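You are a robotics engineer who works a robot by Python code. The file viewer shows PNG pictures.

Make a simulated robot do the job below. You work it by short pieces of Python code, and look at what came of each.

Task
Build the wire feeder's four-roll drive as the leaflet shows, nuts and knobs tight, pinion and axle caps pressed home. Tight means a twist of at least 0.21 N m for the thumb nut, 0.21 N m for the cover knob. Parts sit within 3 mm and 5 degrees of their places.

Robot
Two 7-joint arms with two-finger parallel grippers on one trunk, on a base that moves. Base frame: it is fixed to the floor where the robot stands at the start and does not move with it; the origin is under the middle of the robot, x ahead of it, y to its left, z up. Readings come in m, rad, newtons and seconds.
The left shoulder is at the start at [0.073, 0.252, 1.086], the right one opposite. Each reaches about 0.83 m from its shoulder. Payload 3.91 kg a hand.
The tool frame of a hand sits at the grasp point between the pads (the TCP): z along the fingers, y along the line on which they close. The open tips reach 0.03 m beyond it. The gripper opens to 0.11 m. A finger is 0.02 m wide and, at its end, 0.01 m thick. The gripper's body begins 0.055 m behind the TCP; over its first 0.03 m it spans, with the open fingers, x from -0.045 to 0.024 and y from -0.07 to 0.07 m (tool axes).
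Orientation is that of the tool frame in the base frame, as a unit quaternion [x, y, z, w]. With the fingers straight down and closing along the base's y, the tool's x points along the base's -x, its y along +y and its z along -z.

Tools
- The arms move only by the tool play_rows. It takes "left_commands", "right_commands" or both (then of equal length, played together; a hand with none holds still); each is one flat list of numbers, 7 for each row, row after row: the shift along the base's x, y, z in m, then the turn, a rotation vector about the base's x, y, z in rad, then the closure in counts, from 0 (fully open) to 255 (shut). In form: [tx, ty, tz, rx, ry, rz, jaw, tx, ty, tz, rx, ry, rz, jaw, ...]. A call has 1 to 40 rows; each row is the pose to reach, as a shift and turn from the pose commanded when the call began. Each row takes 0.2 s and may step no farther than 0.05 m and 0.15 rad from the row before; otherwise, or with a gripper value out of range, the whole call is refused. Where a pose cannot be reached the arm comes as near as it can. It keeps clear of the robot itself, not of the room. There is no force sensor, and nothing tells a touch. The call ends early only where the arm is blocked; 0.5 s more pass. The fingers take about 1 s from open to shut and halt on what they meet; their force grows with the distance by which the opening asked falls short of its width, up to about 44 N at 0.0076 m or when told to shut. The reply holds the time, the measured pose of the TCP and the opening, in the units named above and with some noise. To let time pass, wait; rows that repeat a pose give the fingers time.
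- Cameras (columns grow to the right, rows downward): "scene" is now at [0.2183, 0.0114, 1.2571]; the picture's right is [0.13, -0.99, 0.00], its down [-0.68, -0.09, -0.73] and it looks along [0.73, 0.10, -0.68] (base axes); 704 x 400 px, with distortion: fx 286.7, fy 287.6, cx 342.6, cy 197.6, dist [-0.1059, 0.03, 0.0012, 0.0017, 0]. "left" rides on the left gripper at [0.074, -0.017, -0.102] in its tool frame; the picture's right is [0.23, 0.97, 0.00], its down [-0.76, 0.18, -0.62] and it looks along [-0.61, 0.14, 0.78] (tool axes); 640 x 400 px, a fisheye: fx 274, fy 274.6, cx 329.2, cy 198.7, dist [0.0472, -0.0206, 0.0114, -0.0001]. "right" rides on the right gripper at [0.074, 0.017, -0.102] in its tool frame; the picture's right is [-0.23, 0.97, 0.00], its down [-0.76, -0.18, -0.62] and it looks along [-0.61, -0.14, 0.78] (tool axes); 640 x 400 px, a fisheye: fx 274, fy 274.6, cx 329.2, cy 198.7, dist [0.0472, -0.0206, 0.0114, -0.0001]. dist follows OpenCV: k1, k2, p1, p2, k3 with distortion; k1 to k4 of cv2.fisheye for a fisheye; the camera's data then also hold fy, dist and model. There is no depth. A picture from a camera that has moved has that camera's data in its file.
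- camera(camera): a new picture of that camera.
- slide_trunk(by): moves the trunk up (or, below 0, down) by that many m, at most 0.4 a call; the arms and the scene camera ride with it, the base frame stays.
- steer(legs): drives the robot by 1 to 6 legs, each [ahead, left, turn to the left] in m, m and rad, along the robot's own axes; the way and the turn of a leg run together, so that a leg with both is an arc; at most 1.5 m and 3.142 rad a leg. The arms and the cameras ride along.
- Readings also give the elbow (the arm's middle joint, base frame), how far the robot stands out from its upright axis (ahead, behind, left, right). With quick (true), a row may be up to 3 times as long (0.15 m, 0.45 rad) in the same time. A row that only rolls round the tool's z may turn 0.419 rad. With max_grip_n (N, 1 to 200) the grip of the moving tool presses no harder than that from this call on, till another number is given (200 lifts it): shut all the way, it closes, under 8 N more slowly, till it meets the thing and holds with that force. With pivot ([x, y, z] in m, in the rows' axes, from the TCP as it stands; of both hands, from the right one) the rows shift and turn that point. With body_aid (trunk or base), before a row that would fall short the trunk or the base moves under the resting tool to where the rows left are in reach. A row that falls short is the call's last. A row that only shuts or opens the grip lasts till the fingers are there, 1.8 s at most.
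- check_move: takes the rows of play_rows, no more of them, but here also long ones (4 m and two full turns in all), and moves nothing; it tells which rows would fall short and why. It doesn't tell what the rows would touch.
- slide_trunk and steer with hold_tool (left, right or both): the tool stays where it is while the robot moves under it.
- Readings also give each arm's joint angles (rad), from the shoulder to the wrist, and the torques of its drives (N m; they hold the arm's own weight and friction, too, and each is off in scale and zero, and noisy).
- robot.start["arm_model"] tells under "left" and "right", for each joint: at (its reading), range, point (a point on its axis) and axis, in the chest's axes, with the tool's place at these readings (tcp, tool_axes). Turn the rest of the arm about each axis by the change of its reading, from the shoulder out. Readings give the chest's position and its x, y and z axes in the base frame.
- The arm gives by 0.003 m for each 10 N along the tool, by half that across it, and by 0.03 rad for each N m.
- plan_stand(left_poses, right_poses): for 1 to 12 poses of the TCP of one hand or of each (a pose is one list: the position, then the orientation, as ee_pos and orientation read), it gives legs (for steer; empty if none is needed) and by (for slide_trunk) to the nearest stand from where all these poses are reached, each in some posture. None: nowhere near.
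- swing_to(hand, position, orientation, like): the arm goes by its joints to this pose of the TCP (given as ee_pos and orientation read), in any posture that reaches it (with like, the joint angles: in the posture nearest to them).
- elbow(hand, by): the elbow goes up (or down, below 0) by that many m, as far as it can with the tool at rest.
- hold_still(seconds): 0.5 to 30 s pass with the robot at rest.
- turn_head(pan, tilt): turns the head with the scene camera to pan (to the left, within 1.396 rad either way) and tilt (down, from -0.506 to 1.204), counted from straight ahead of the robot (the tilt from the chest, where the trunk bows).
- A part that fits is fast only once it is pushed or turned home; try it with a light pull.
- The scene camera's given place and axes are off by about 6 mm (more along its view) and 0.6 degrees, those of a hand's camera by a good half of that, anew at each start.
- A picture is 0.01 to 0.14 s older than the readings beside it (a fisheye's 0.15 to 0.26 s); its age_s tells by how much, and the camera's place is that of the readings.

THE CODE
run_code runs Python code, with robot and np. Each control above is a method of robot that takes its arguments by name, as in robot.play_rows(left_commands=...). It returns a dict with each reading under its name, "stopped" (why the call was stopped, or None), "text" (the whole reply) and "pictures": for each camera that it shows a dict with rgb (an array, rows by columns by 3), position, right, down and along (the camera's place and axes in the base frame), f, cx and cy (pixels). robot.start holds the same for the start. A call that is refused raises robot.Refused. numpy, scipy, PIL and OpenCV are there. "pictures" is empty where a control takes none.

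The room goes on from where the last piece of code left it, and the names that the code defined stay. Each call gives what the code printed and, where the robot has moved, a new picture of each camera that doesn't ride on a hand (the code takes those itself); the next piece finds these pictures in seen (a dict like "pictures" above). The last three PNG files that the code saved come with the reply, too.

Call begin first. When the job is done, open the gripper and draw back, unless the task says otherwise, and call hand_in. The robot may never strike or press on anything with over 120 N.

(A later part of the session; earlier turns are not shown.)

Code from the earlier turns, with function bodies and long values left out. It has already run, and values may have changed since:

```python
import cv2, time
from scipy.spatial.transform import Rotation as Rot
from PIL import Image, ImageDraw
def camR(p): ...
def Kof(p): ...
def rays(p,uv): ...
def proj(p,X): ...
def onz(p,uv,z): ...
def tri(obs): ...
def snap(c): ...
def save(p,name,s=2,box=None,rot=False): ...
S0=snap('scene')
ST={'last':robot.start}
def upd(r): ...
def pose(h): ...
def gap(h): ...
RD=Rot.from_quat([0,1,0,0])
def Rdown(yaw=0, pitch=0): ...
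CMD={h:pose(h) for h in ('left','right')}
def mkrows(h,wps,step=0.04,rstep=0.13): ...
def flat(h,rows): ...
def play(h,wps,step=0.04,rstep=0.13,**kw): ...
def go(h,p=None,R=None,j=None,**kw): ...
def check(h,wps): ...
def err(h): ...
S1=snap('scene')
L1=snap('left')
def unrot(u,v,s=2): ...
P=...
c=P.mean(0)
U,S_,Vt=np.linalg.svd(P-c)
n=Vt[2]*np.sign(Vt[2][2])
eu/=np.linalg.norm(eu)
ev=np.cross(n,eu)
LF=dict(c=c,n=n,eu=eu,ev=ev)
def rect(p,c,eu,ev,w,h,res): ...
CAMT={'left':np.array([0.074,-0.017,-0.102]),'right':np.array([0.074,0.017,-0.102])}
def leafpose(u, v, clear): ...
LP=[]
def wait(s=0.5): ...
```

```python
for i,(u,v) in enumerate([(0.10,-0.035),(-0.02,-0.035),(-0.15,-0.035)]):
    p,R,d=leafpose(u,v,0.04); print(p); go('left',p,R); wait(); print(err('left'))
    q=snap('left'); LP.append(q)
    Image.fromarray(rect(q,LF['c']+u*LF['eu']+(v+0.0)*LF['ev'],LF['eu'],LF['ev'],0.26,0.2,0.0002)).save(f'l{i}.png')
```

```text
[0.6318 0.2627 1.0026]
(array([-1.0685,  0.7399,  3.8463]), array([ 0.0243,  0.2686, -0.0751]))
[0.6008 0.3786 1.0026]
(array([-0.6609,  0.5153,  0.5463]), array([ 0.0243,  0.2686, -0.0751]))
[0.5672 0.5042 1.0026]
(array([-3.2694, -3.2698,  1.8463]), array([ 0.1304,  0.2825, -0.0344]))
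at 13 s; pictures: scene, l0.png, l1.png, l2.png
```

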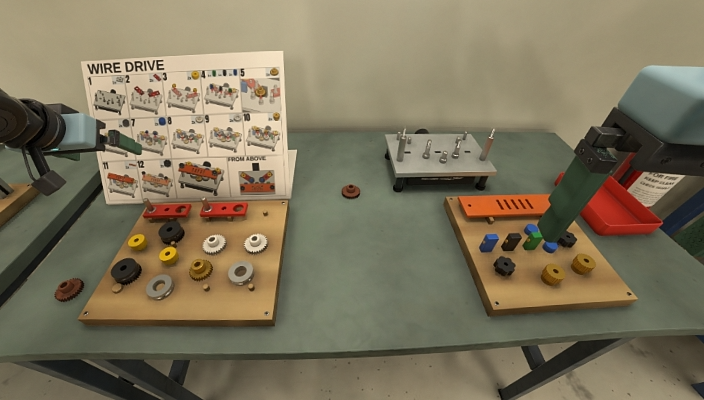

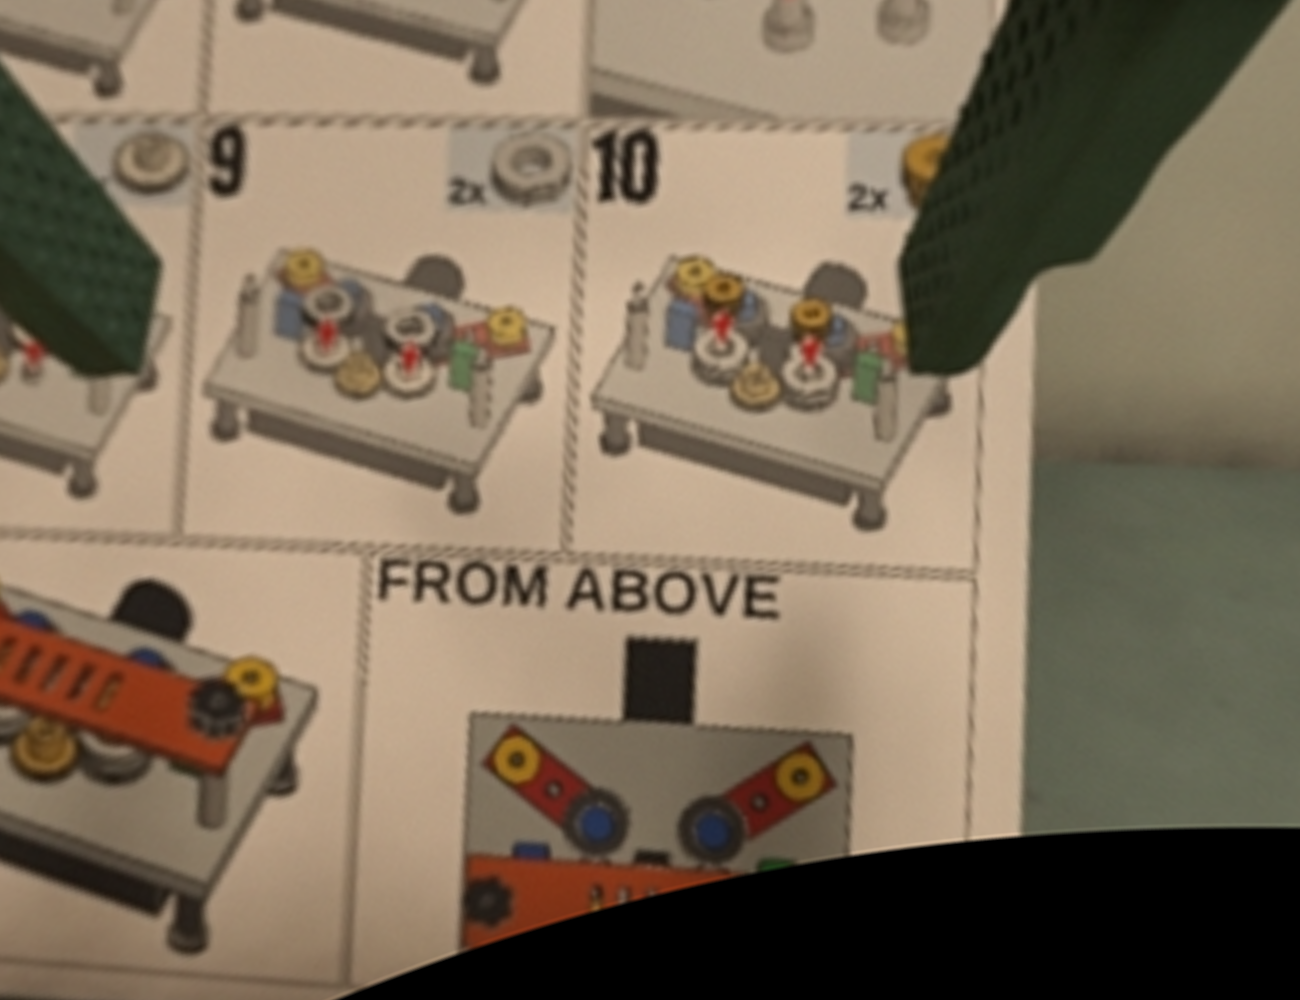

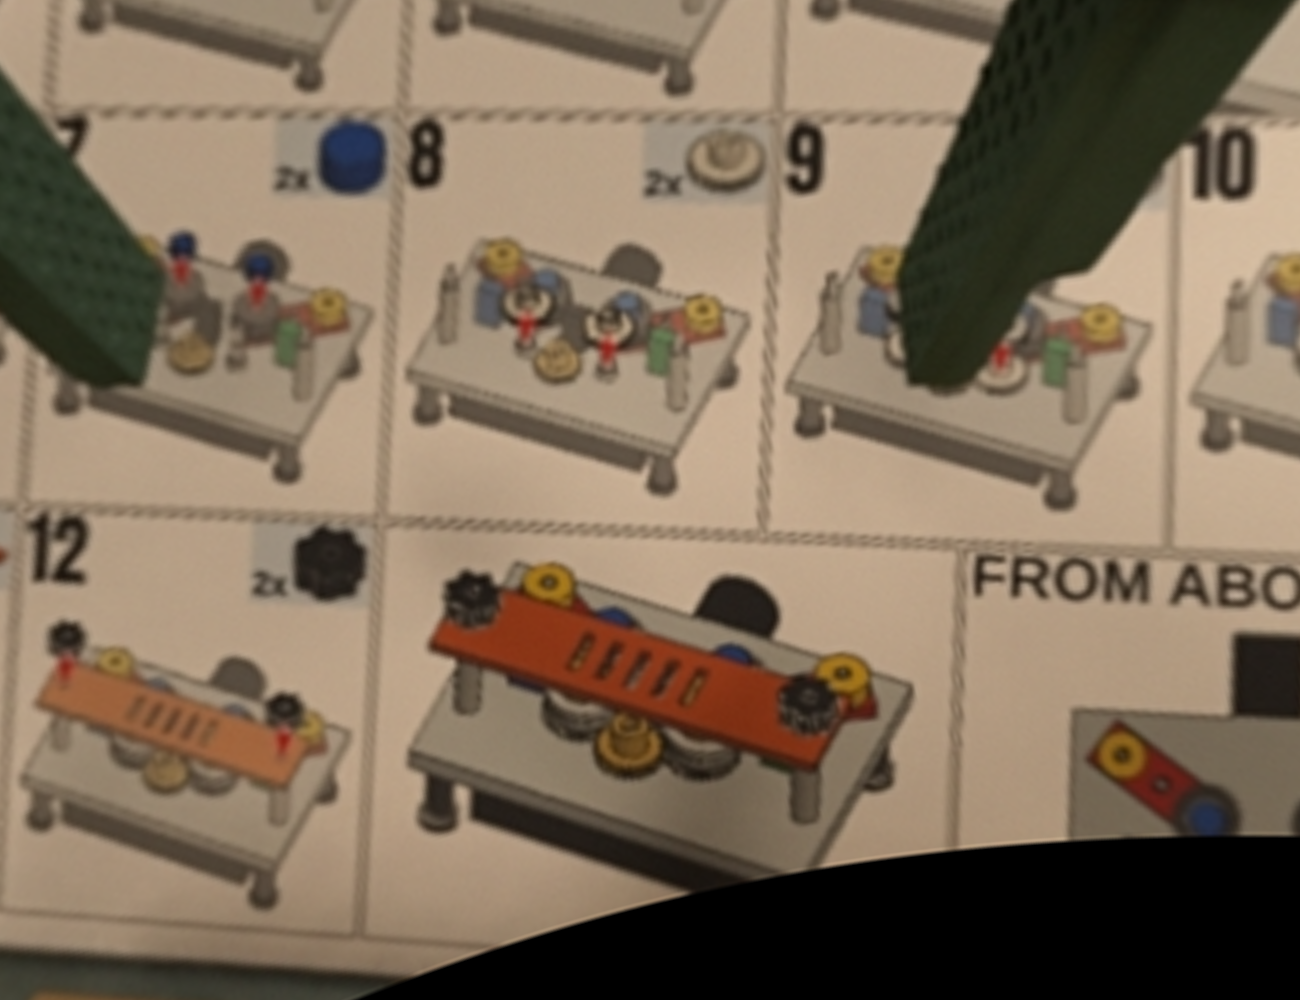

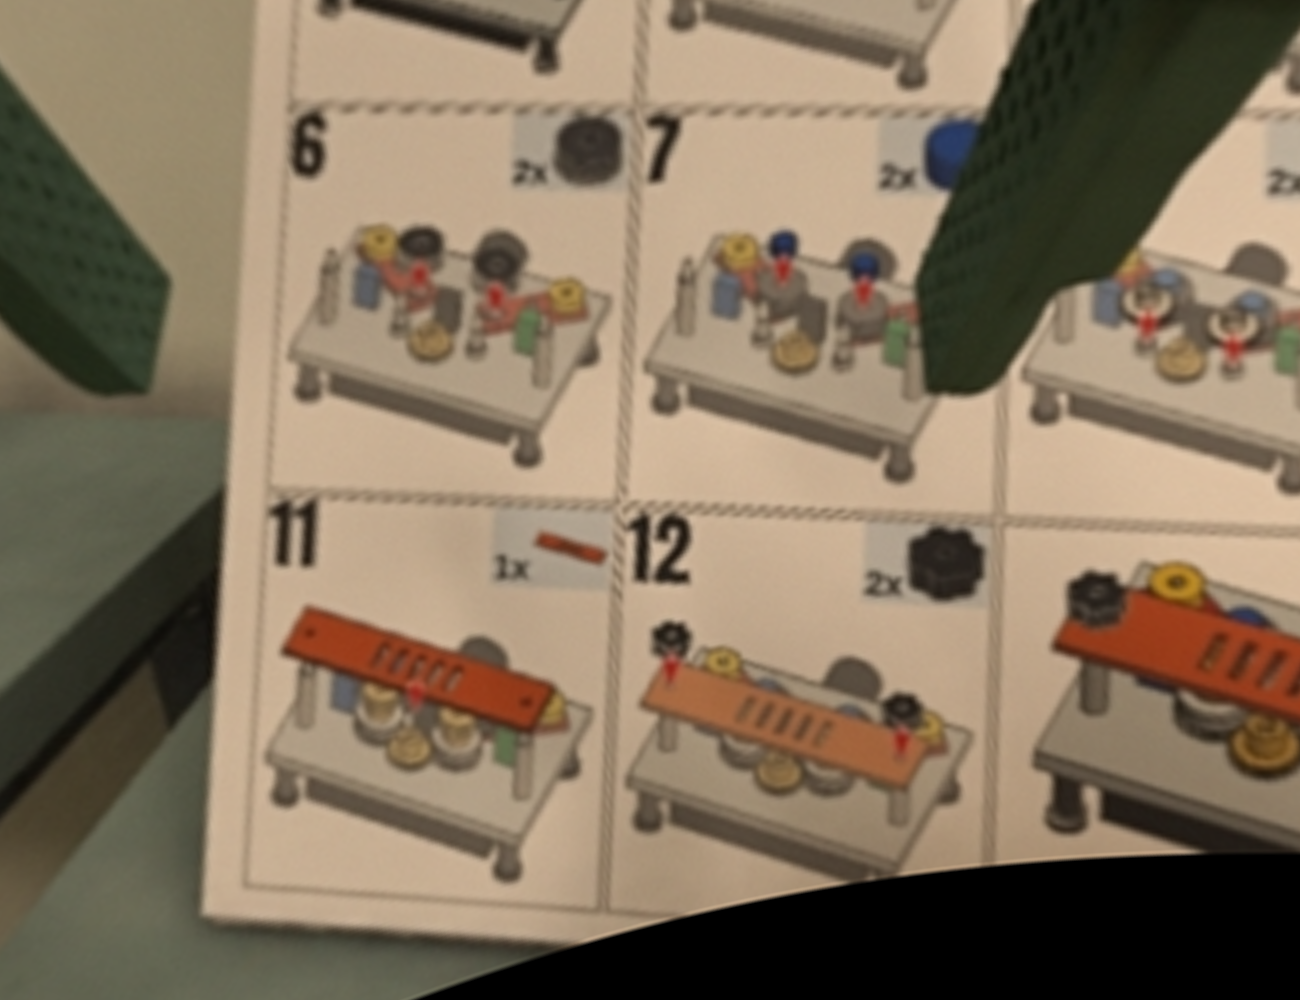

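```python
go('left',[0.50,0.42,1.06],Rdown(15,42)); print(err('left'))
go('left',[0.45,0.30,1.03],Rdown(0,0)); print(err('left'))
for k in range(3):
    wait(); print(err('left'), ST['last']['chest position'])
for d in [(0.002,0,0),(0.002,0,0),(0,0.002,0),(0,0.002,0),(0,0,-0.002),(0,0,-0.002),(-0.01,0,0),(0,-0.01,0),(0,0,0.01),(0,0,0),(0,0,0)]:
    go('left',CMD['left'][0]+d); print(d,err('left'),ST['last']['clock'])
q=snap('left'); save(q,'l',2,rot=True)
```

```text
(array([-1.6,  2. ,  0.4]), array([ 0.1777, -0.0765, -0.0365]))
(array([ 2.2,  1.1, -1.3]), array([ 0.    ,  0.1146, -0.    ]))
(array([ 2.1,  1.3, -1.1]), array([ 0.    ,  0.1146, -0.    ])) [0.0528, 0.0005, 1.1145]
(array([ 2. ,  1.3, -1.1]), array([ 0.    ,  0.1146, -0.    ])) [0.0528, 0.0005, 1.1145]
(array([ 2. ,  1.3, -1. ]), array([ 0.    ,  0.1146, -0.    ])) [0.0528, 0.0005, 1.1145]
(0.002, 0, 0) (array([ 1.2, -0.6, -0.3]), array([ 0., -0.,  0.])) 17.7
(0.002, 0, 0) (array([ 1.2, -0.1,  0.9]), array([0.    , 0.1146, 0.1146])) 18.2
(0, 0.002, 0) (array([ 1.2, -0.5, -0.1]), array([ 0., -0.,  0.])) 18.7
(0, 0.002, 0) (array([-0.4,  0.5,  1. ]), array([ 0., -0.,  0.])) 19.3
(0, 0, -0.002) (array([-1.1,  0.5,  0.1]), array([ 0., -0.,  0.])) 19.7
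(0, 0, -0.002) (array([-0.8,  0.5, -0.2]), array([ 0., -0.,  0.])) 20.3
(-0.01, 0, 0) (array([-1.7,  0.4, -0.5]), array([ 0.    , -0.1146,  0.1146])) 20.9
(0, -0.01, 0) (array([-1. , -0.3, -1. ]), array([ 0.    ,  0.1146, -0.    ])) 21.6
(0, 0, 0.01) (array([-1.7, -1. ,  0.1]), array([ 0.    ,  0.1146, -0.    ])) 22.3
(0, 0, 0) (array([-1.6, -0.9,  0.1]), array([ 0.    ,  0.1146, -0.    ])) 22.5
(0, 0, 0) (array([-1.5, -0.8,  0.1]), array([ 0.    ,  0.1146, -0.    ])) 22.8
at 23 s; pictures: scene, l.png
```

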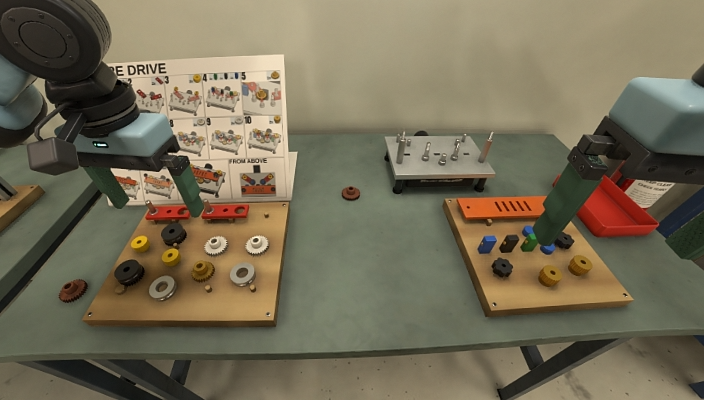

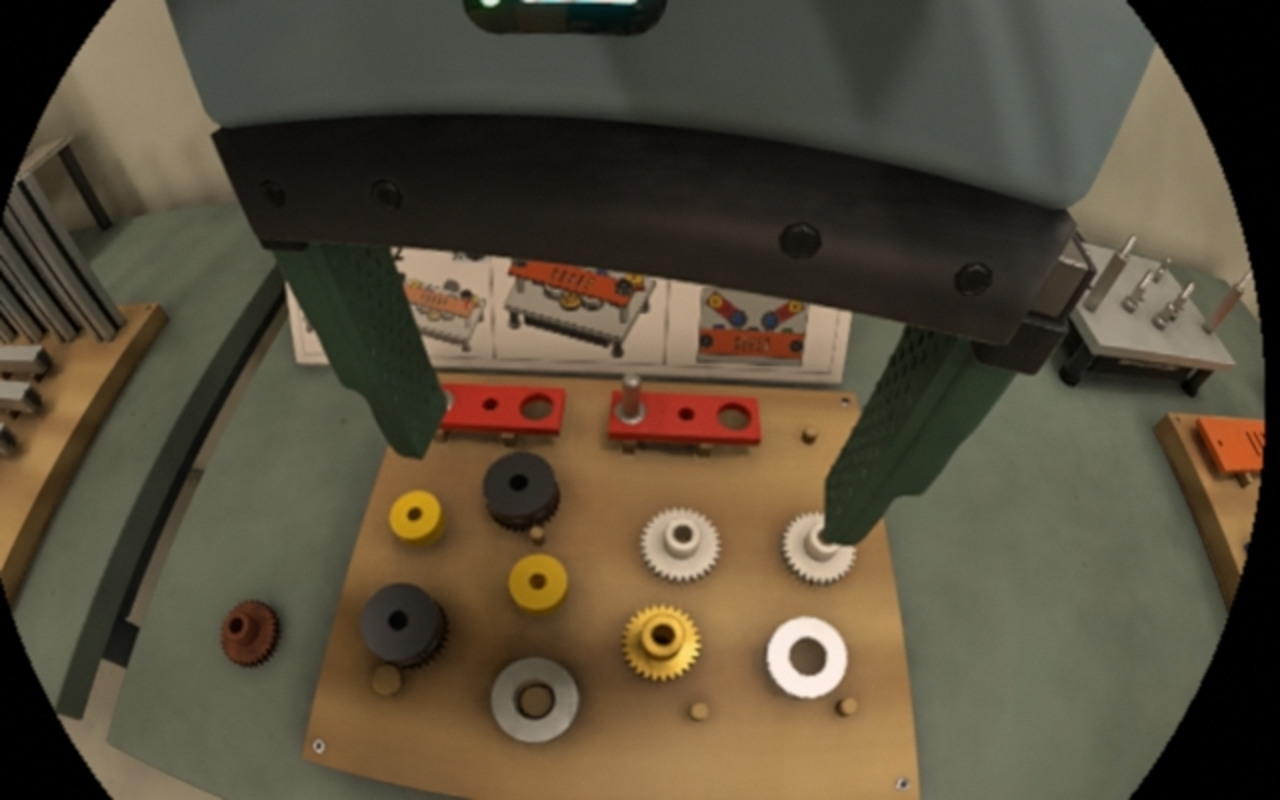

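```python
r=upd(robot.turn_head(pan=0.0,tilt=1.2)); print(r['text'])
q=snap('scene'); save(q,'s',2)
def P7(p,R): return [float(x) for x in (*p,*R.as_quat())]
lp=[P7([0.42,0.40,0.92],Rdown(0)),P7([0.6,0.35,0.92],Rdown(0)),P7([0.8,-0.2,0.95],Rdown(0)),P7([0.75,-0.1,1.0],Rdown(0))]
rp=[P7([0.5,-0.38,0.92],Rdown(0)),P7([0.8,-0.2,0.95],Rdown(0)),P7([0.75,-0.05,1.0],Rdown(0))]
for kw in [dict(left_poses=lp),dict(right_poses=rp),dict(left_poses=lp,right_poses=rp),dict(left_poses=lp[2:])]:
    print(robot.plan_stand(**kw)['text'])
```

```text
clock: 24.1
left_ee_pos: [0.4424, 0.2932, 1.0361]
left_orientation: [0.0, 1.0, 0.0, -0.001]
left_finger_gap: 0.1101
left_joint angles: [2.192, 1.044, -1.314, 2.011, 1.777, -1.861, 1.005]
left_joint torques: [13.35, -1.52, 6.6, -1.2, -0.25, 0.04, -0.03]
left_elbow: [0.2641, 0.5257, 1.1321]
right_ee_pos: [0.3822, -0.2027, 1.119]
right_orientation: [-0.001, 1.0, 0.0, 0.0]
right_finger_gap: 0.1099
right_joint angles: [2.318, 0.801, -1.152, 2.082, -1.108, 1.981, -1.728]
right_joint torques: [13.99, -1.59, 6.0, -1.87, -0.01, -0.05, -0.1]
right_elbow: [0.3132, -0.471, 1.1763]
trunk travel left (down, up): [-0.369, 0.145]
robot x, y, heading: [-0.0043, 0.0008, 0.002]
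stands out: [0.494, 0.301, 0.597, 0.545]
chest position: [0.053, -0.0002, 1.1143]
chest axes: [[0.871, 0.0, -0.4913], [0.0, 1.0, 0.0], [0.4913, 0.0, 0.871]]
head pan, tilt: [0.0, 1.201]
legs: [[0.3, -0.225, 0.0]]
by: 0.0
legs: [[0.225, 0.075, 0.0]]
by: 0.0
legs: [[0.3, -0.075, 0.0], [0.0, 0.0, -0.262]]
by: 0.1
legs: [[0.3, -0.225, 0.0]]
by: 0.0
at 24 s; pictures: scene, s.png
```

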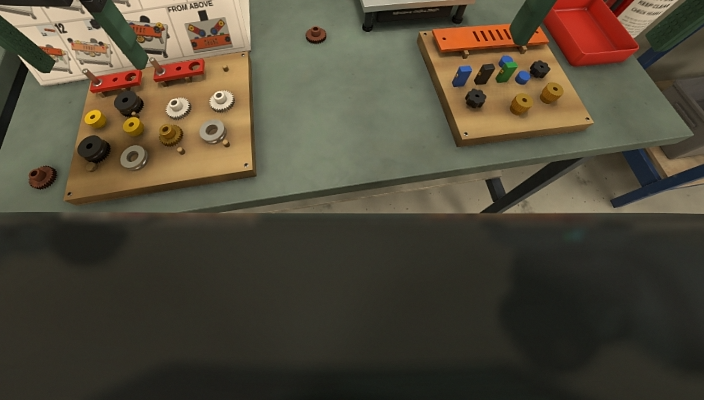

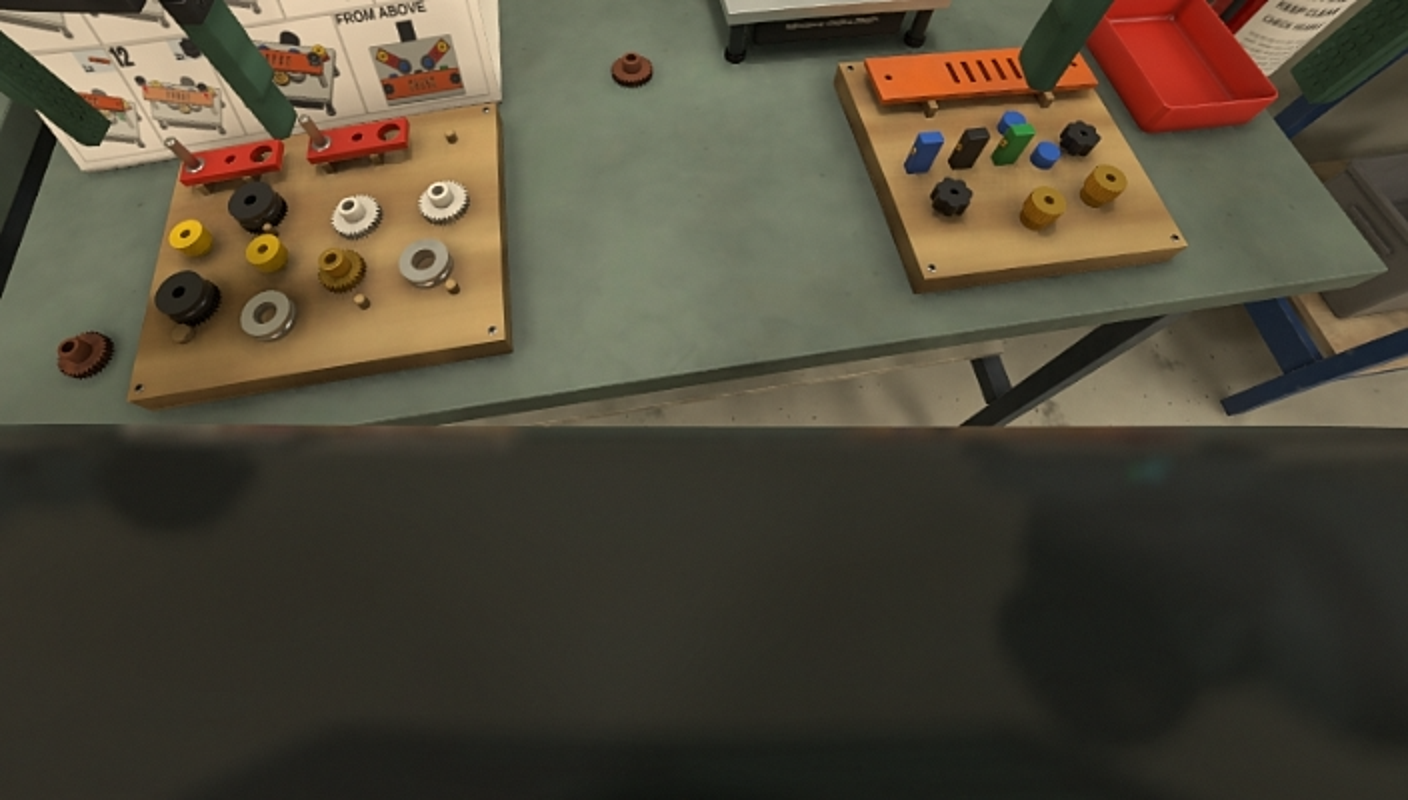

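```python
r=upd(robot.turn_head(pan=0.0,tilt=0.75))
for y in (100,140,-100):
    print(y,check('right',[([0.35,-0.35,1.10],Rdown(y/2)),([0.30,-0.42,1.10],Rdown(y))]))
```

```text
100 right hand would fall short: row 4, 5, 6 (row 4: joint 6, 7 at its end (1 is at the shoulder); short by 0.028 m and 0.279 rad; another posture of the arm reaches the last pose; with body_aid the robot looks for a place from which the rows are in reach)
140 right hand would fall short: row 5, 6, 7, 8, 9, 10 (row 5: joint 6, 7 at its end (1 is at the shoulder); short by 0.031 m and 0.244 rad; another posture of the arm reaches the last pose; with body_aid the robot looks for a place from which the rows are in reach)
-100 right hand would fall short: row 6 (row 6: joint 1, 6 at its end (1 is at the shoulder); short by 0.03 m and 0.279 rad; another posture of the arm reaches the last pose; with body_aid the robot looks for a place from which the rows are in reach)
at 25 s; pictures: scene
```

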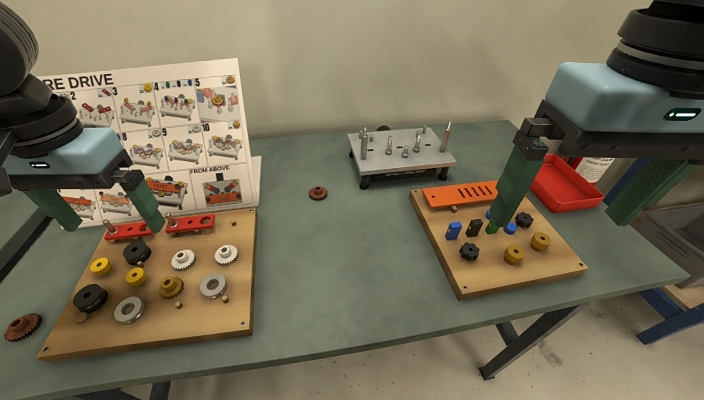

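```python
AM=robot.start['arm_model']
def chest(r=None):
    r=r or ST['last']; return np.array(r['chest position']),np.array(r['chest axes']).T
def fk(h,q,ch=None,pts=False):
    m=AM[h]; Rm=np.eye(3); t=np.zeros(3); P=[];A=[]
    for i in range(7):
        a=np.array(m['axis'][i]); a/=np.linalg.norm(a); p=np.array(m['point'][i])
        P.append(Rm@p+t); A.append(Rm@a)
        Ri=Rot.from_rotvec(a*(q[i]-m['at'][i])).as_matrix()
        t=t+Rm@(p-Ri@p); Rm=Rm@Ri
    c,C=ch or chest()
    p=C@(Rm@np.array(m['tcp'])+t)+c; R=C@Rm@np.array(m['tool_axes']).T
    if pts: return p,Rot.from_matrix(R),np.array(P)@C.T+c,np.array(A)@C.T
    return p,Rot.from_matrix(R)
def Q(h): return np.array(ST['last'][h+'_joint angles'])
for h in('left','right'):
    p,R,P,A=fk(h,Q(h),pts=True); print(p,pose(h)[0],R.as_quat()); print(P)
for y in (70,85):
    print(y,check('right',[([0.33,-0.38,1.05],Rdown(y/2)),([0.22,-0.5,1.02],Rdown(y))]))
for y in (-70,-100):
    print(y,check('left',[([0.33,0.38,1.03],Rdown(y/2)),([0.22,0.5,1.02],Rdown(y))]))
```

```text
[0.4425 0.2937 1.0366] [0.4424 0.2932 1.0361] [-0.0003  1.     -0.0006 -0.0005]
[[0.0703 0.1818 1.1045]
 [0.0703 0.2518 1.1045]
 [0.1202 0.3382 1.1099]
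 [0.2608 0.5249 1.1327]
 [0.3352 0.4627 1.1667]
 [0.4426 0.2939 1.2267]
 [0.4426 0.2938 1.1717]]
[ 0.3815 -0.2033  1.1193] [ 0.3821 -0.2027  1.119 ] [-0.0005  1.      0.     -0.0006]
[[ 0.0703 -0.1822  1.1045]
 [ 0.0703 -0.2522  1.1045]
 [ 0.1379 -0.3239  1.1205]
 [ 0.312  -0.4721  1.1745]
 [ 0.3518 -0.3925  1.226 ]
 [ 0.3817 -0.2033  1.3093]
 [ 0.3817 -0.2033  1.2543]]
70 right hand would fall short: row 4, 5, 6 (row 4: joint 7 at its end (1 is at the shoulder); short by 0.034 m and 0.122 rad; another posture of the arm reaches the last pose; with body_aid the robot looks for a place from which the rows are in reach)
85 right hand would fall short: row 4, 5, 6 (row 4: joint 7 at its end (1 is at the shoulder); short by 0.052 m and 0.244 rad; another posture of the arm reaches the last pose; with body_aid the robot looks for a place from which the rows are in reach)
-70 every row is in reach
-100 every row is in reach
at 25 s; pictures: scene
```

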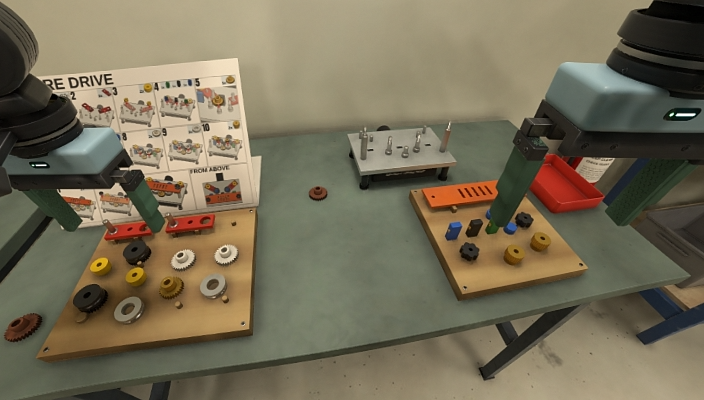

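```python
r=play('left',[([0.33,0.38,1.03],Rdown(-50)),([0.22,0.5,1.02],Rdown(-100))]); print(r['text']); wait()
LB=snap('left'); save(LB,'l',2,rot=True)
```

```text
clock: 28.8
left_ee_pos: [0.2198, 0.5018, 1.0194]
left_orientation: [0.767, 0.642, 0.0, 0.001]
left_finger_gap: 0.1101
left_joint angles: [2.051, 2.094, -1.166, 2.33, 1.85, -1.827, -1.471]
left_joint torques: [-0.98, -0.54, 5.78, -1.78, -0.27, -0.1, 0.03]
left_elbow: [-0.0748, 0.5579, 1.1211]
right_ee_pos: [0.3823, -0.2028, 1.1187]
right_orientation: [-0.001, 1.0, 0.0, 0.0]
right_finger_gap: 0.1099
right_joint angles: [2.314, 0.803, -1.154, 2.084, -1.112, 1.979, -1.728]
right_joint torques: [14.46, -1.62, 6.09, -2.07, 0.01, 0.0, -0.09]
right_elbow: [0.3097, -0.4747, 1.1745]
left joints allow a turn about the tool's z of: [1.571, -4.712]
trunk travel left (down, up): [-0.369, 0.145]
robot x, y, heading: [-0.0043, 0.0008, 0.002]
stands out: [0.428, 0.301, 0.621, 0.546]
chest position: [0.0526, -0.0002, 1.1144]
chest axes: [[0.8718, 0.0, -0.4899], [0.0, 1.0, 0.0001], [0.4899, -0.0001, 0.8718]]
head pan, tilt: [0.0, 0.752]
at 29 s; pictures: scene, l.png
```

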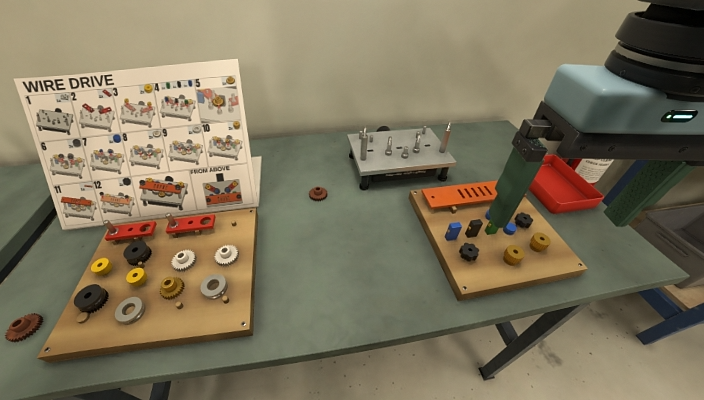

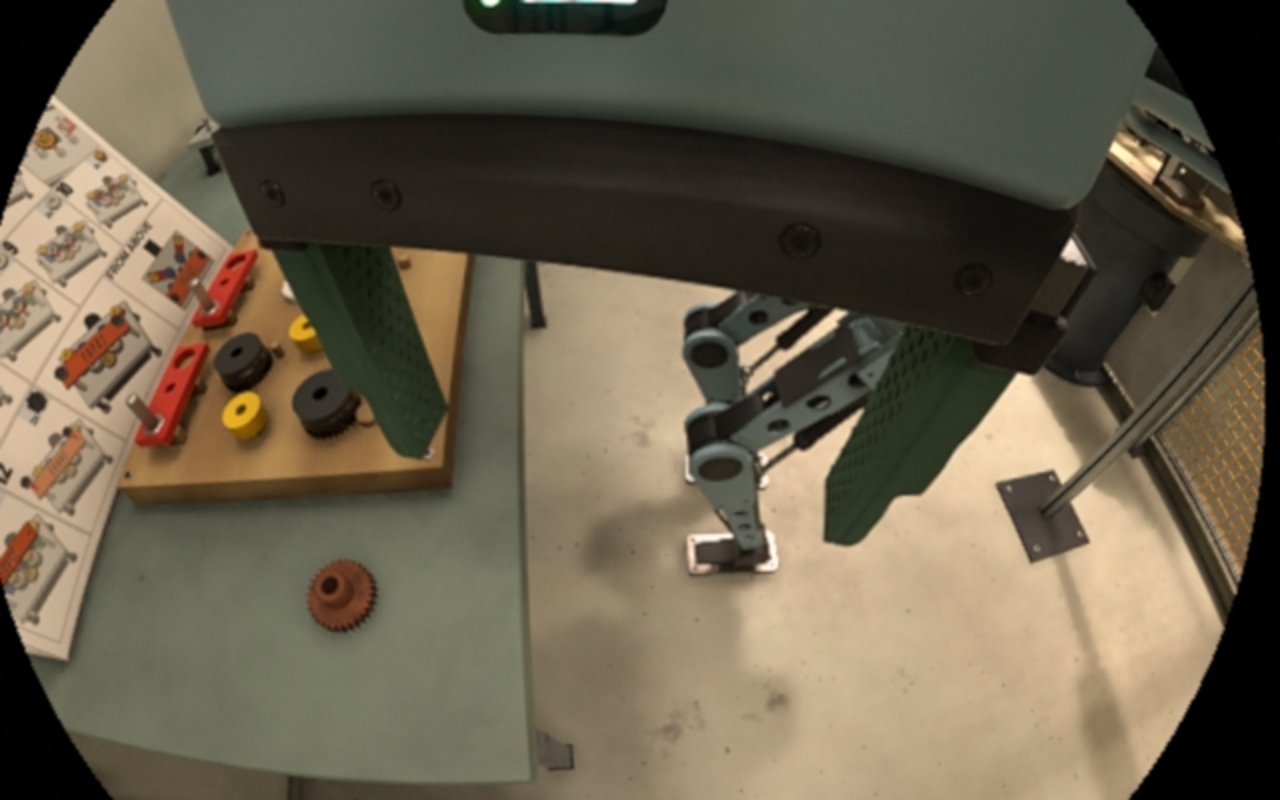

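```python
print(onz(S0,[(10,356),(352,350),(700,328)],0.84))
print(onz(LB,[unrot(524,300),unrot(526,600),unrot(533,778)],0.84))
print(onz(LB,[unrot(690,460),unrot(685,350)],0.42), onz(LB,[unrot(688,555),unrot(778,555)],0.02))
r=play('left',[([0.33,0.38,1.05],Rdown(-50)),([0.36,0.22,1.06],Rdown(0))])
r=go('right',[0.38,-0.22,1.06])
print(r['text'])
```

```text
[[ 0.273   0.4992  0.84  ]
 [ 0.3578  0.0169  0.84  ]
 [ 0.4463 -0.5067  0.84  ]]
[[0.3086 0.258  0.84  ]
 [0.2701 0.491  0.84  ]
 [0.2564 0.5817 0.84  ]]
[[ 0.1348  0.1288  0.42  ]
 [ 0.1379 -0.1013  0.42  ]] [[ 0.0965  0.1152  0.02  ]
 [-0.1024  0.1117  0.02  ]]
clock: 33.7
left_ee_pos: [0.3571, 0.2185, 1.0585]
left_orientation: [0.001, 1.0, 0.0, 0.001]
left_finger_gap: 0.1101
left_joint angles: [2.098, 0.888, -1.045, 2.278, 1.943, -1.963, 1.464]
left_joint torques: [12.21, -0.66, 4.91, -2.07, -0.29, 0.15, -0.07]
left_elbow: [0.3035, 0.4941, 1.123]
right_ee_pos: [0.3816, -0.2175, 1.0601]
right_orientation: [-0.001, 1.0, 0.0, 0.0]
right_finger_gap: 0.1099
right_joint angles: [2.325, 0.92, -1.335, 2.196, -1.196, 1.822, -1.801]
right_joint torques: [12.79, -1.35, 6.19, -1.91, -0.08, -0.08, -0.13]
right_elbow: [0.2872, -0.497, 1.1635]
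right joints allow a turn about the tool's z of: [4.887, -1.222]
trunk travel left (down, up): [-0.372, 0.143]
robot x, y, heading: [-0.0043, 0.0008, 0.002]
stands out: [0.426, 0.302, 0.568, 0.568]
chest position: [0.0539, -0.0003, 1.1133]
chest axes: [[0.8703, 0.0, -0.4926], [0.0, 1.0, -0.0001], [0.4926, 0.0001, 0.8703]]
head pan, tilt: [0.0, 0.752]
at 34 s; pictures: scene
```

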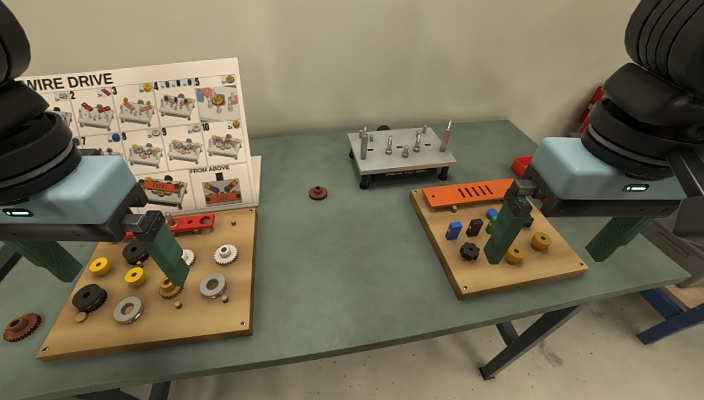

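```python
def base(): return np.array(ST['last']['robot x, y, heading'])
def sync():
    for h in('left','right'): CMD[h]=pose(h)
def stand(x,y,th=None,**kw):
    b=base(); legs=[]
    if th is None: th=b[2]
    if abs(th-b[2])>0.01: legs.append([0,0,float(th-b[2])])
    else: th=b[2]
    d=Rot.from_euler('z',-th).apply([x-b[0],y-b[1],0])
    legs.append([float(d[0]),float(d[1]),0.0])
    r=upd(robot.steer(legs=legs,**kw)); sync(); print('base',base()); return r
r=stand(0.24,-0.147,0.171); print(r['text'])
```

```text
base [ 0.2383 -0.1527  0.154 ]
clock: 36.7
left_ee_pos: [0.558, 0.1216, 1.0581]
left_orientation: [-0.075, 0.997, 0.0, 0.001]
left_finger_gap: 0.1101
left_joint angles: [2.098, 0.887, -1.045, 2.278, 1.943, -1.963, 1.464]
left_joint torques: [12.02, -0.51, 5.26, -2.02, -0.33, 0.16, 0.0]
left_elbow: [0.459, 0.3826, 1.1247]
right_ee_pos: [0.6492, -0.3063, 1.0608]
right_orientation: [-0.077, 0.997, 0.001, 0.001]
right_finger_gap: 0.1099
right_joint angles: [2.325, 0.92, -1.333, 2.196, -1.194, 1.822, -1.799]
right_joint torques: [13.38, -2.19, 6.15, -1.5, -0.11, -0.02, -0.05]
right_elbow: [0.6004, -0.6006, 1.1638]
trunk travel left (down, up): [-0.368, 0.146]
robot x, y, heading: [0.2383, -0.1527, 0.154]
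stands out: [0.425, 0.302, 0.569, 0.568]
chest position: [0.29, -0.1431, 1.1141]
chest axes: [[0.8607, 0.1324, -0.4915], [-0.1524, 0.9883, -0.0008], [0.4857, 0.0756, 0.8709]]
head pan, tilt: [0.0, 0.752]
at 37 s; pictures: scene
```

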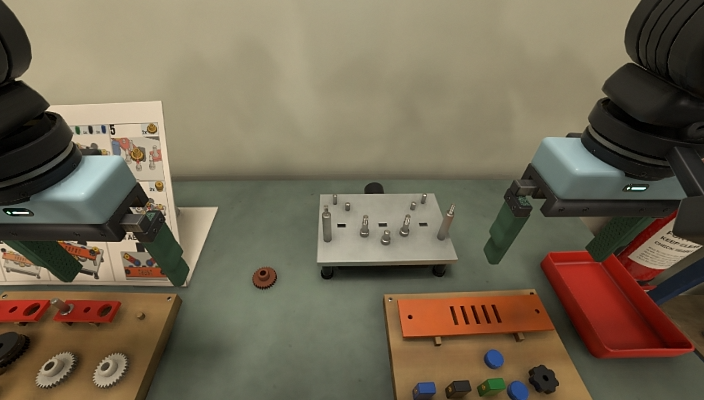

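```python
wait(); S2=snap('scene'); save(S2,'s',8,box=(305,170,470,290)); save(S1,'s1',8,box=(375,110,515,200))
R2=snap('right'); save(R2,'r',2,rot=True)
```

```text
at 37 s; pictures: scene, s.png, s1.png, r.png
```

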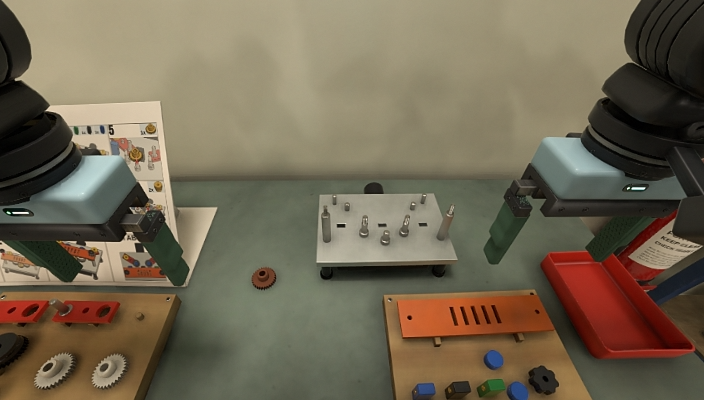

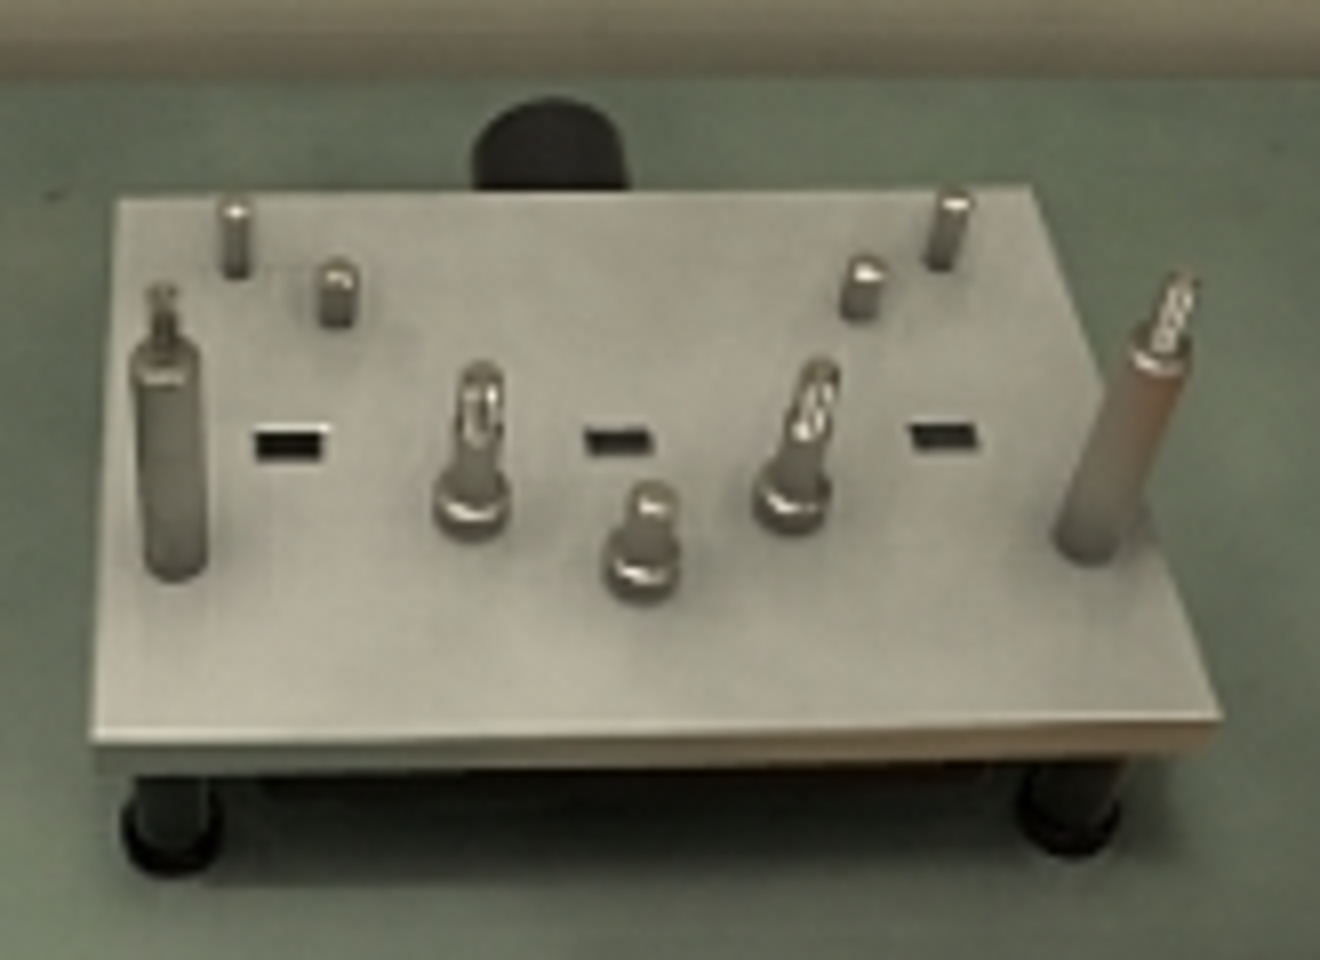

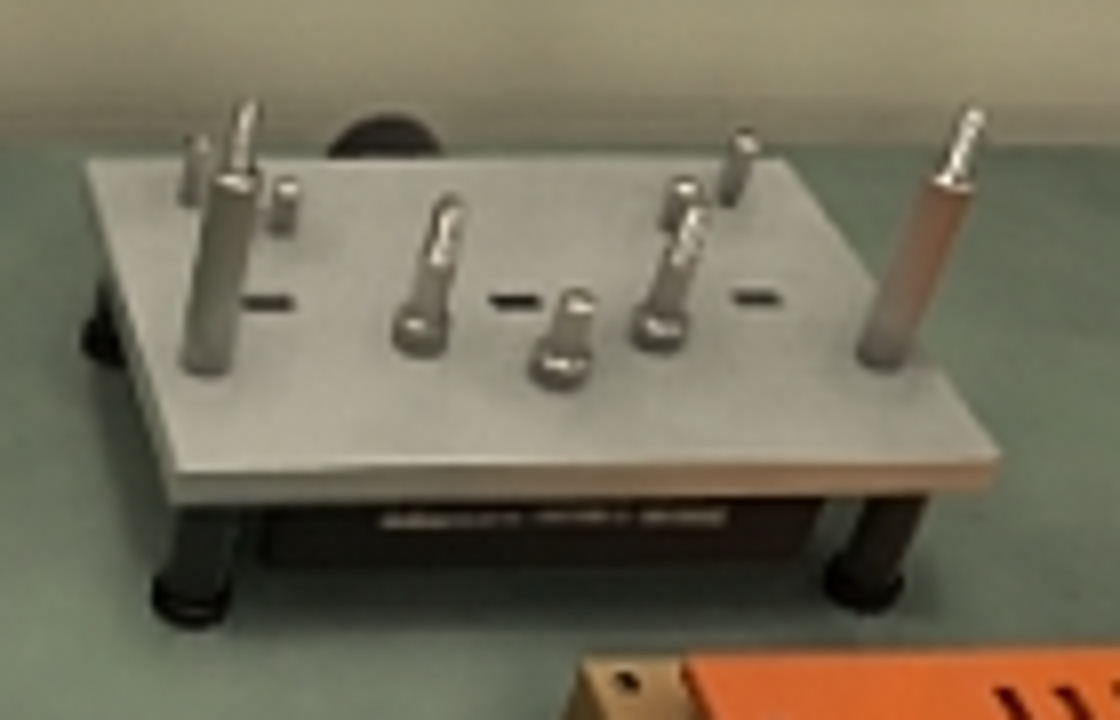

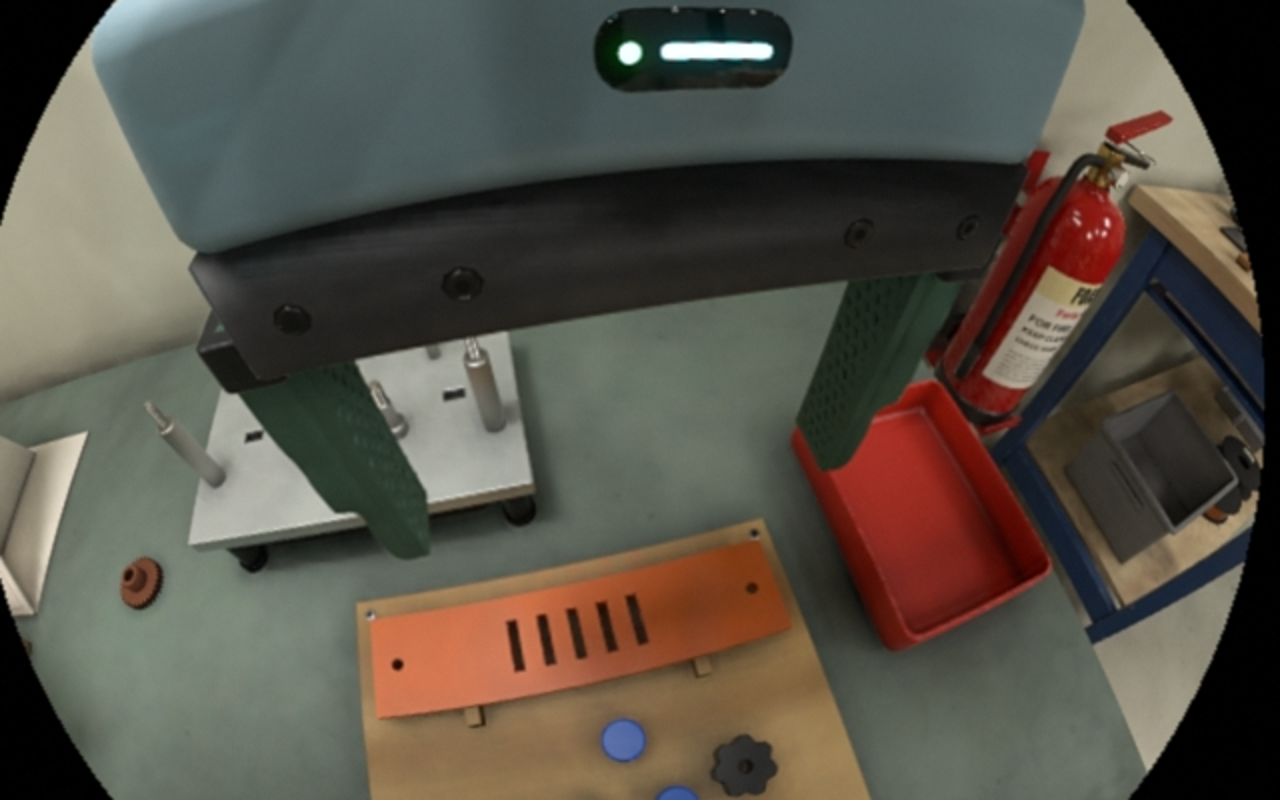

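```python
def cr(u,v,box,s): return (box[0]+(u+0.5)/s-0.5, box[1]+(v+0.5)/s-0.5)
b2=(305,170); b1=(375,110)
def t3(n,a,b,c=None):
    o=[(S2,cr(*a,b2,8)),(S1,cr(*b,b1,8))]+([(R2,unrot(*c))] if c else [])
    X,e=tri(o); print(n,X,e); return X
FL=t3('FL',(90,740),(172,470),(189,544)); FR=t3('FR',(1222,715),(1000,452),(535,484))
BL=t3('BL',(117,201),(85,160)); BR=t3('BR',(1032,187),(782,158))
t3('postL',(162,290),(250,105),(148,403)); t3('postR',(1185,278),(975,113))
t3('slotL',(290,443),(268,302),(254,436)); t3('slotR',(944,436),(757,298),(454,394))
```

```text
FL [ 0.6985 -0.0377  0.8953] [array([0., 1.]), array([0.7, 1.5]), array([1.8, 3.5])]
FR [ 0.7383 -0.262   0.8942] [array([0.9, 1. ]), array([1.3, 2.1]), array([4., 5.])]
BL [ 0.8483 -0.0108  0.9017] [array([-0.2, -0.2]), array([0.2, 0.2])]
BR [ 0.8929 -0.2323  0.8973] [array([-0.4, -0.3]), array([0.3, 0.2])]
postL [ 0.7454 -0.0467  0.9759] [array([0.2, 0.5]), array([0.1, 1.2]), array([1.2, 2.6])]
postR [ 0.7804 -0.2365  0.9749] [array([-0.3, -0.2]), array([0.2, 0.1])]
slotL [ 0.7805 -0.0648  0.896 ] [array([0.2, 0.9]), array([0.3, 1.4]), array([1.6, 3.2])]
slotR [ 0.8075 -0.2087  0.8936] [array([0.4, 0.5]), array([0.5, 1.6]), array([2. , 3.2])]
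at 37 s; pictures: none, as the robot has not moved
```

```python
TH=np.radians(10.3); U_=np.array([np.cos(TH),np.sin(TH),0]); V_=np.array([-np.sin(TH),np.cos(TH),0]); Z_=np.array([0,0,1.])
O=np.array([0.794,-0.136,0.895])
def Rt(yaw=0,pitch=0,roll=0):
    return Rot.from_euler('z',yaw,degrees=True)*Rot.from_euler('y',-pitch,degrees=True)*Rot.from_euler('x',roll,degrees=True)*RD
def look(h,p=None,R=None,j=None):
    if p is not None or R is not None or j is not None: go(h,p,R,j)
    wait(0.5); q=snap(h); q['pose']=pose(h); q['gap']=gap(h); q['hand']=h; q['base']=base(); return q
views=[((-0.02,0,0.14),10,0,0),((-0.06,-0.04,0.17),10,10,0),((-0.03,0.03,0.14),40,0,0),((-0.02,0.0,0.15),65,0,0),((-0.03,-0.03,0.14),-20,0,0),((-0.02,0,0.14),-50,0,0),((-0.02,0,0.14),-80,0,0),((-0.03,0,0.14),-110,0,0),((-0.03,0,0.14),-140,0,0),((-0.04,0,0.14),-170,0,0)]
wps=[(O+d[0]*U_+d[1]*V_+d[2]*Z_,Rt(y,p,r)) for d,y,p,r in views]
print(check('right',wps))
```

```text
every row is in reach
at 37 s; pictures: scene
```

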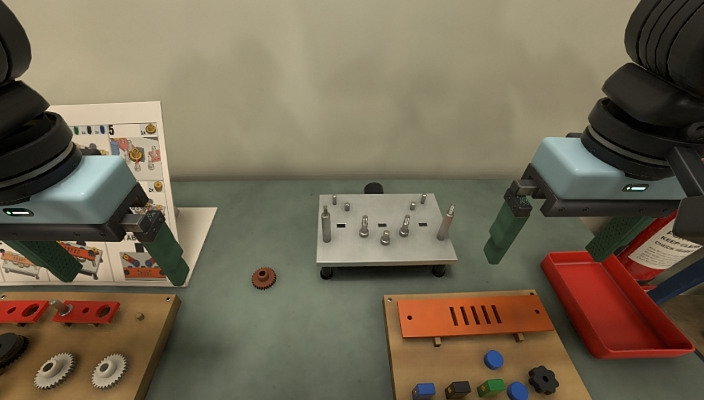

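```python
CR=[]
for p,R in wps:
    q=look('right',p,R); CR.append(q); print(err('right'),Q('right'))
def sheet(ims,name,cols=2,s=1,rot=False):
    ims=[(i['rgb'] if isinstance(i,dict) else i) for i in ims]
    if rot: ims=[i[::-1,::-1] for i in ims]
    while len(ims)%cols: ims.append(np.zeros_like(ims[0]))
    a=np.vstack([np.hstack(ims[i:i+cols]) for i in range(0,len(ims),cols)])
    save(np.ascontiguousarray(a),name,s)
save(CR[0],'r0',3,box=(100,0,540,260),rot=True)
sheet(CR[1:5],'r1',rot=True); sheet(CR[5:],'r2',rot=True)
```

```text
(array([-2.7223, -0.824 , -1.7   ]), array([-0.1042, -0.1242, -0.3585])) [ 2.262  0.349 -1.449  1.513 -1.417  1.761 -1.969]
(array([-0.519 , -4.5165,  1.6   ]), array([-0.2957,  0.1891, -0.2375])) [ 2.323  0.543 -1.403  1.833 -1.463  1.751 -1.855]
(array([ 2.3806, -3.5525,  1.4   ]), array([ 0.    ,  0.    , -0.0142])) [ 2.262  0.283 -1.435  1.491 -1.417  1.77  -2.452]
(array([ 1.2777, -1.524 , -1.4   ]), array([-0.0967, -0.0616, -0.1631])) [ 2.251  0.342 -1.4    1.491 -1.431  1.806 -2.943]
(array([-0.2475, -2.2194, -1.5   ]), array([-0.1726, -0.3187,  0.1898])) [ 2.306  0.447 -1.491  1.597 -1.374  1.738 -1.466]
(array([ 1.1777, -1.724 , -1.4   ]), array([ 0.2007,  0.1593, -0.0546])) [ 2.314  0.354 -1.513  1.499 -1.365  1.717 -0.949]
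(array([ 0.9777, -2.624 , -0.5   ]), array([ 0.1614,  0.0141, -0.0219])) [ 2.334  0.356 -1.548  1.504 -1.346  1.689 -0.426]
(array([ 1.3166, -1.1359,  0.5   ]), array([0.    , 0.    , 0.0497])) [ 2.354  0.37  -1.569  1.548 -1.323  1.672  0.122]
(array([ 0.6166, -4.0359,  1.2   ]), array([ 0.1077,  0.0392, -0.0142])) [ 2.421  0.374 -1.63   1.552 -1.271  1.634  0.635]
(array([ 1.0554, -2.5479, -0.5   ]), array([ 0.1242, -0.1042, -0.13  ])) [ 2.447  0.384 -1.677  1.6   -1.243  1.588  1.183]
at 58 s; pictures: scene, r0.png, r1.png, r2.png
```

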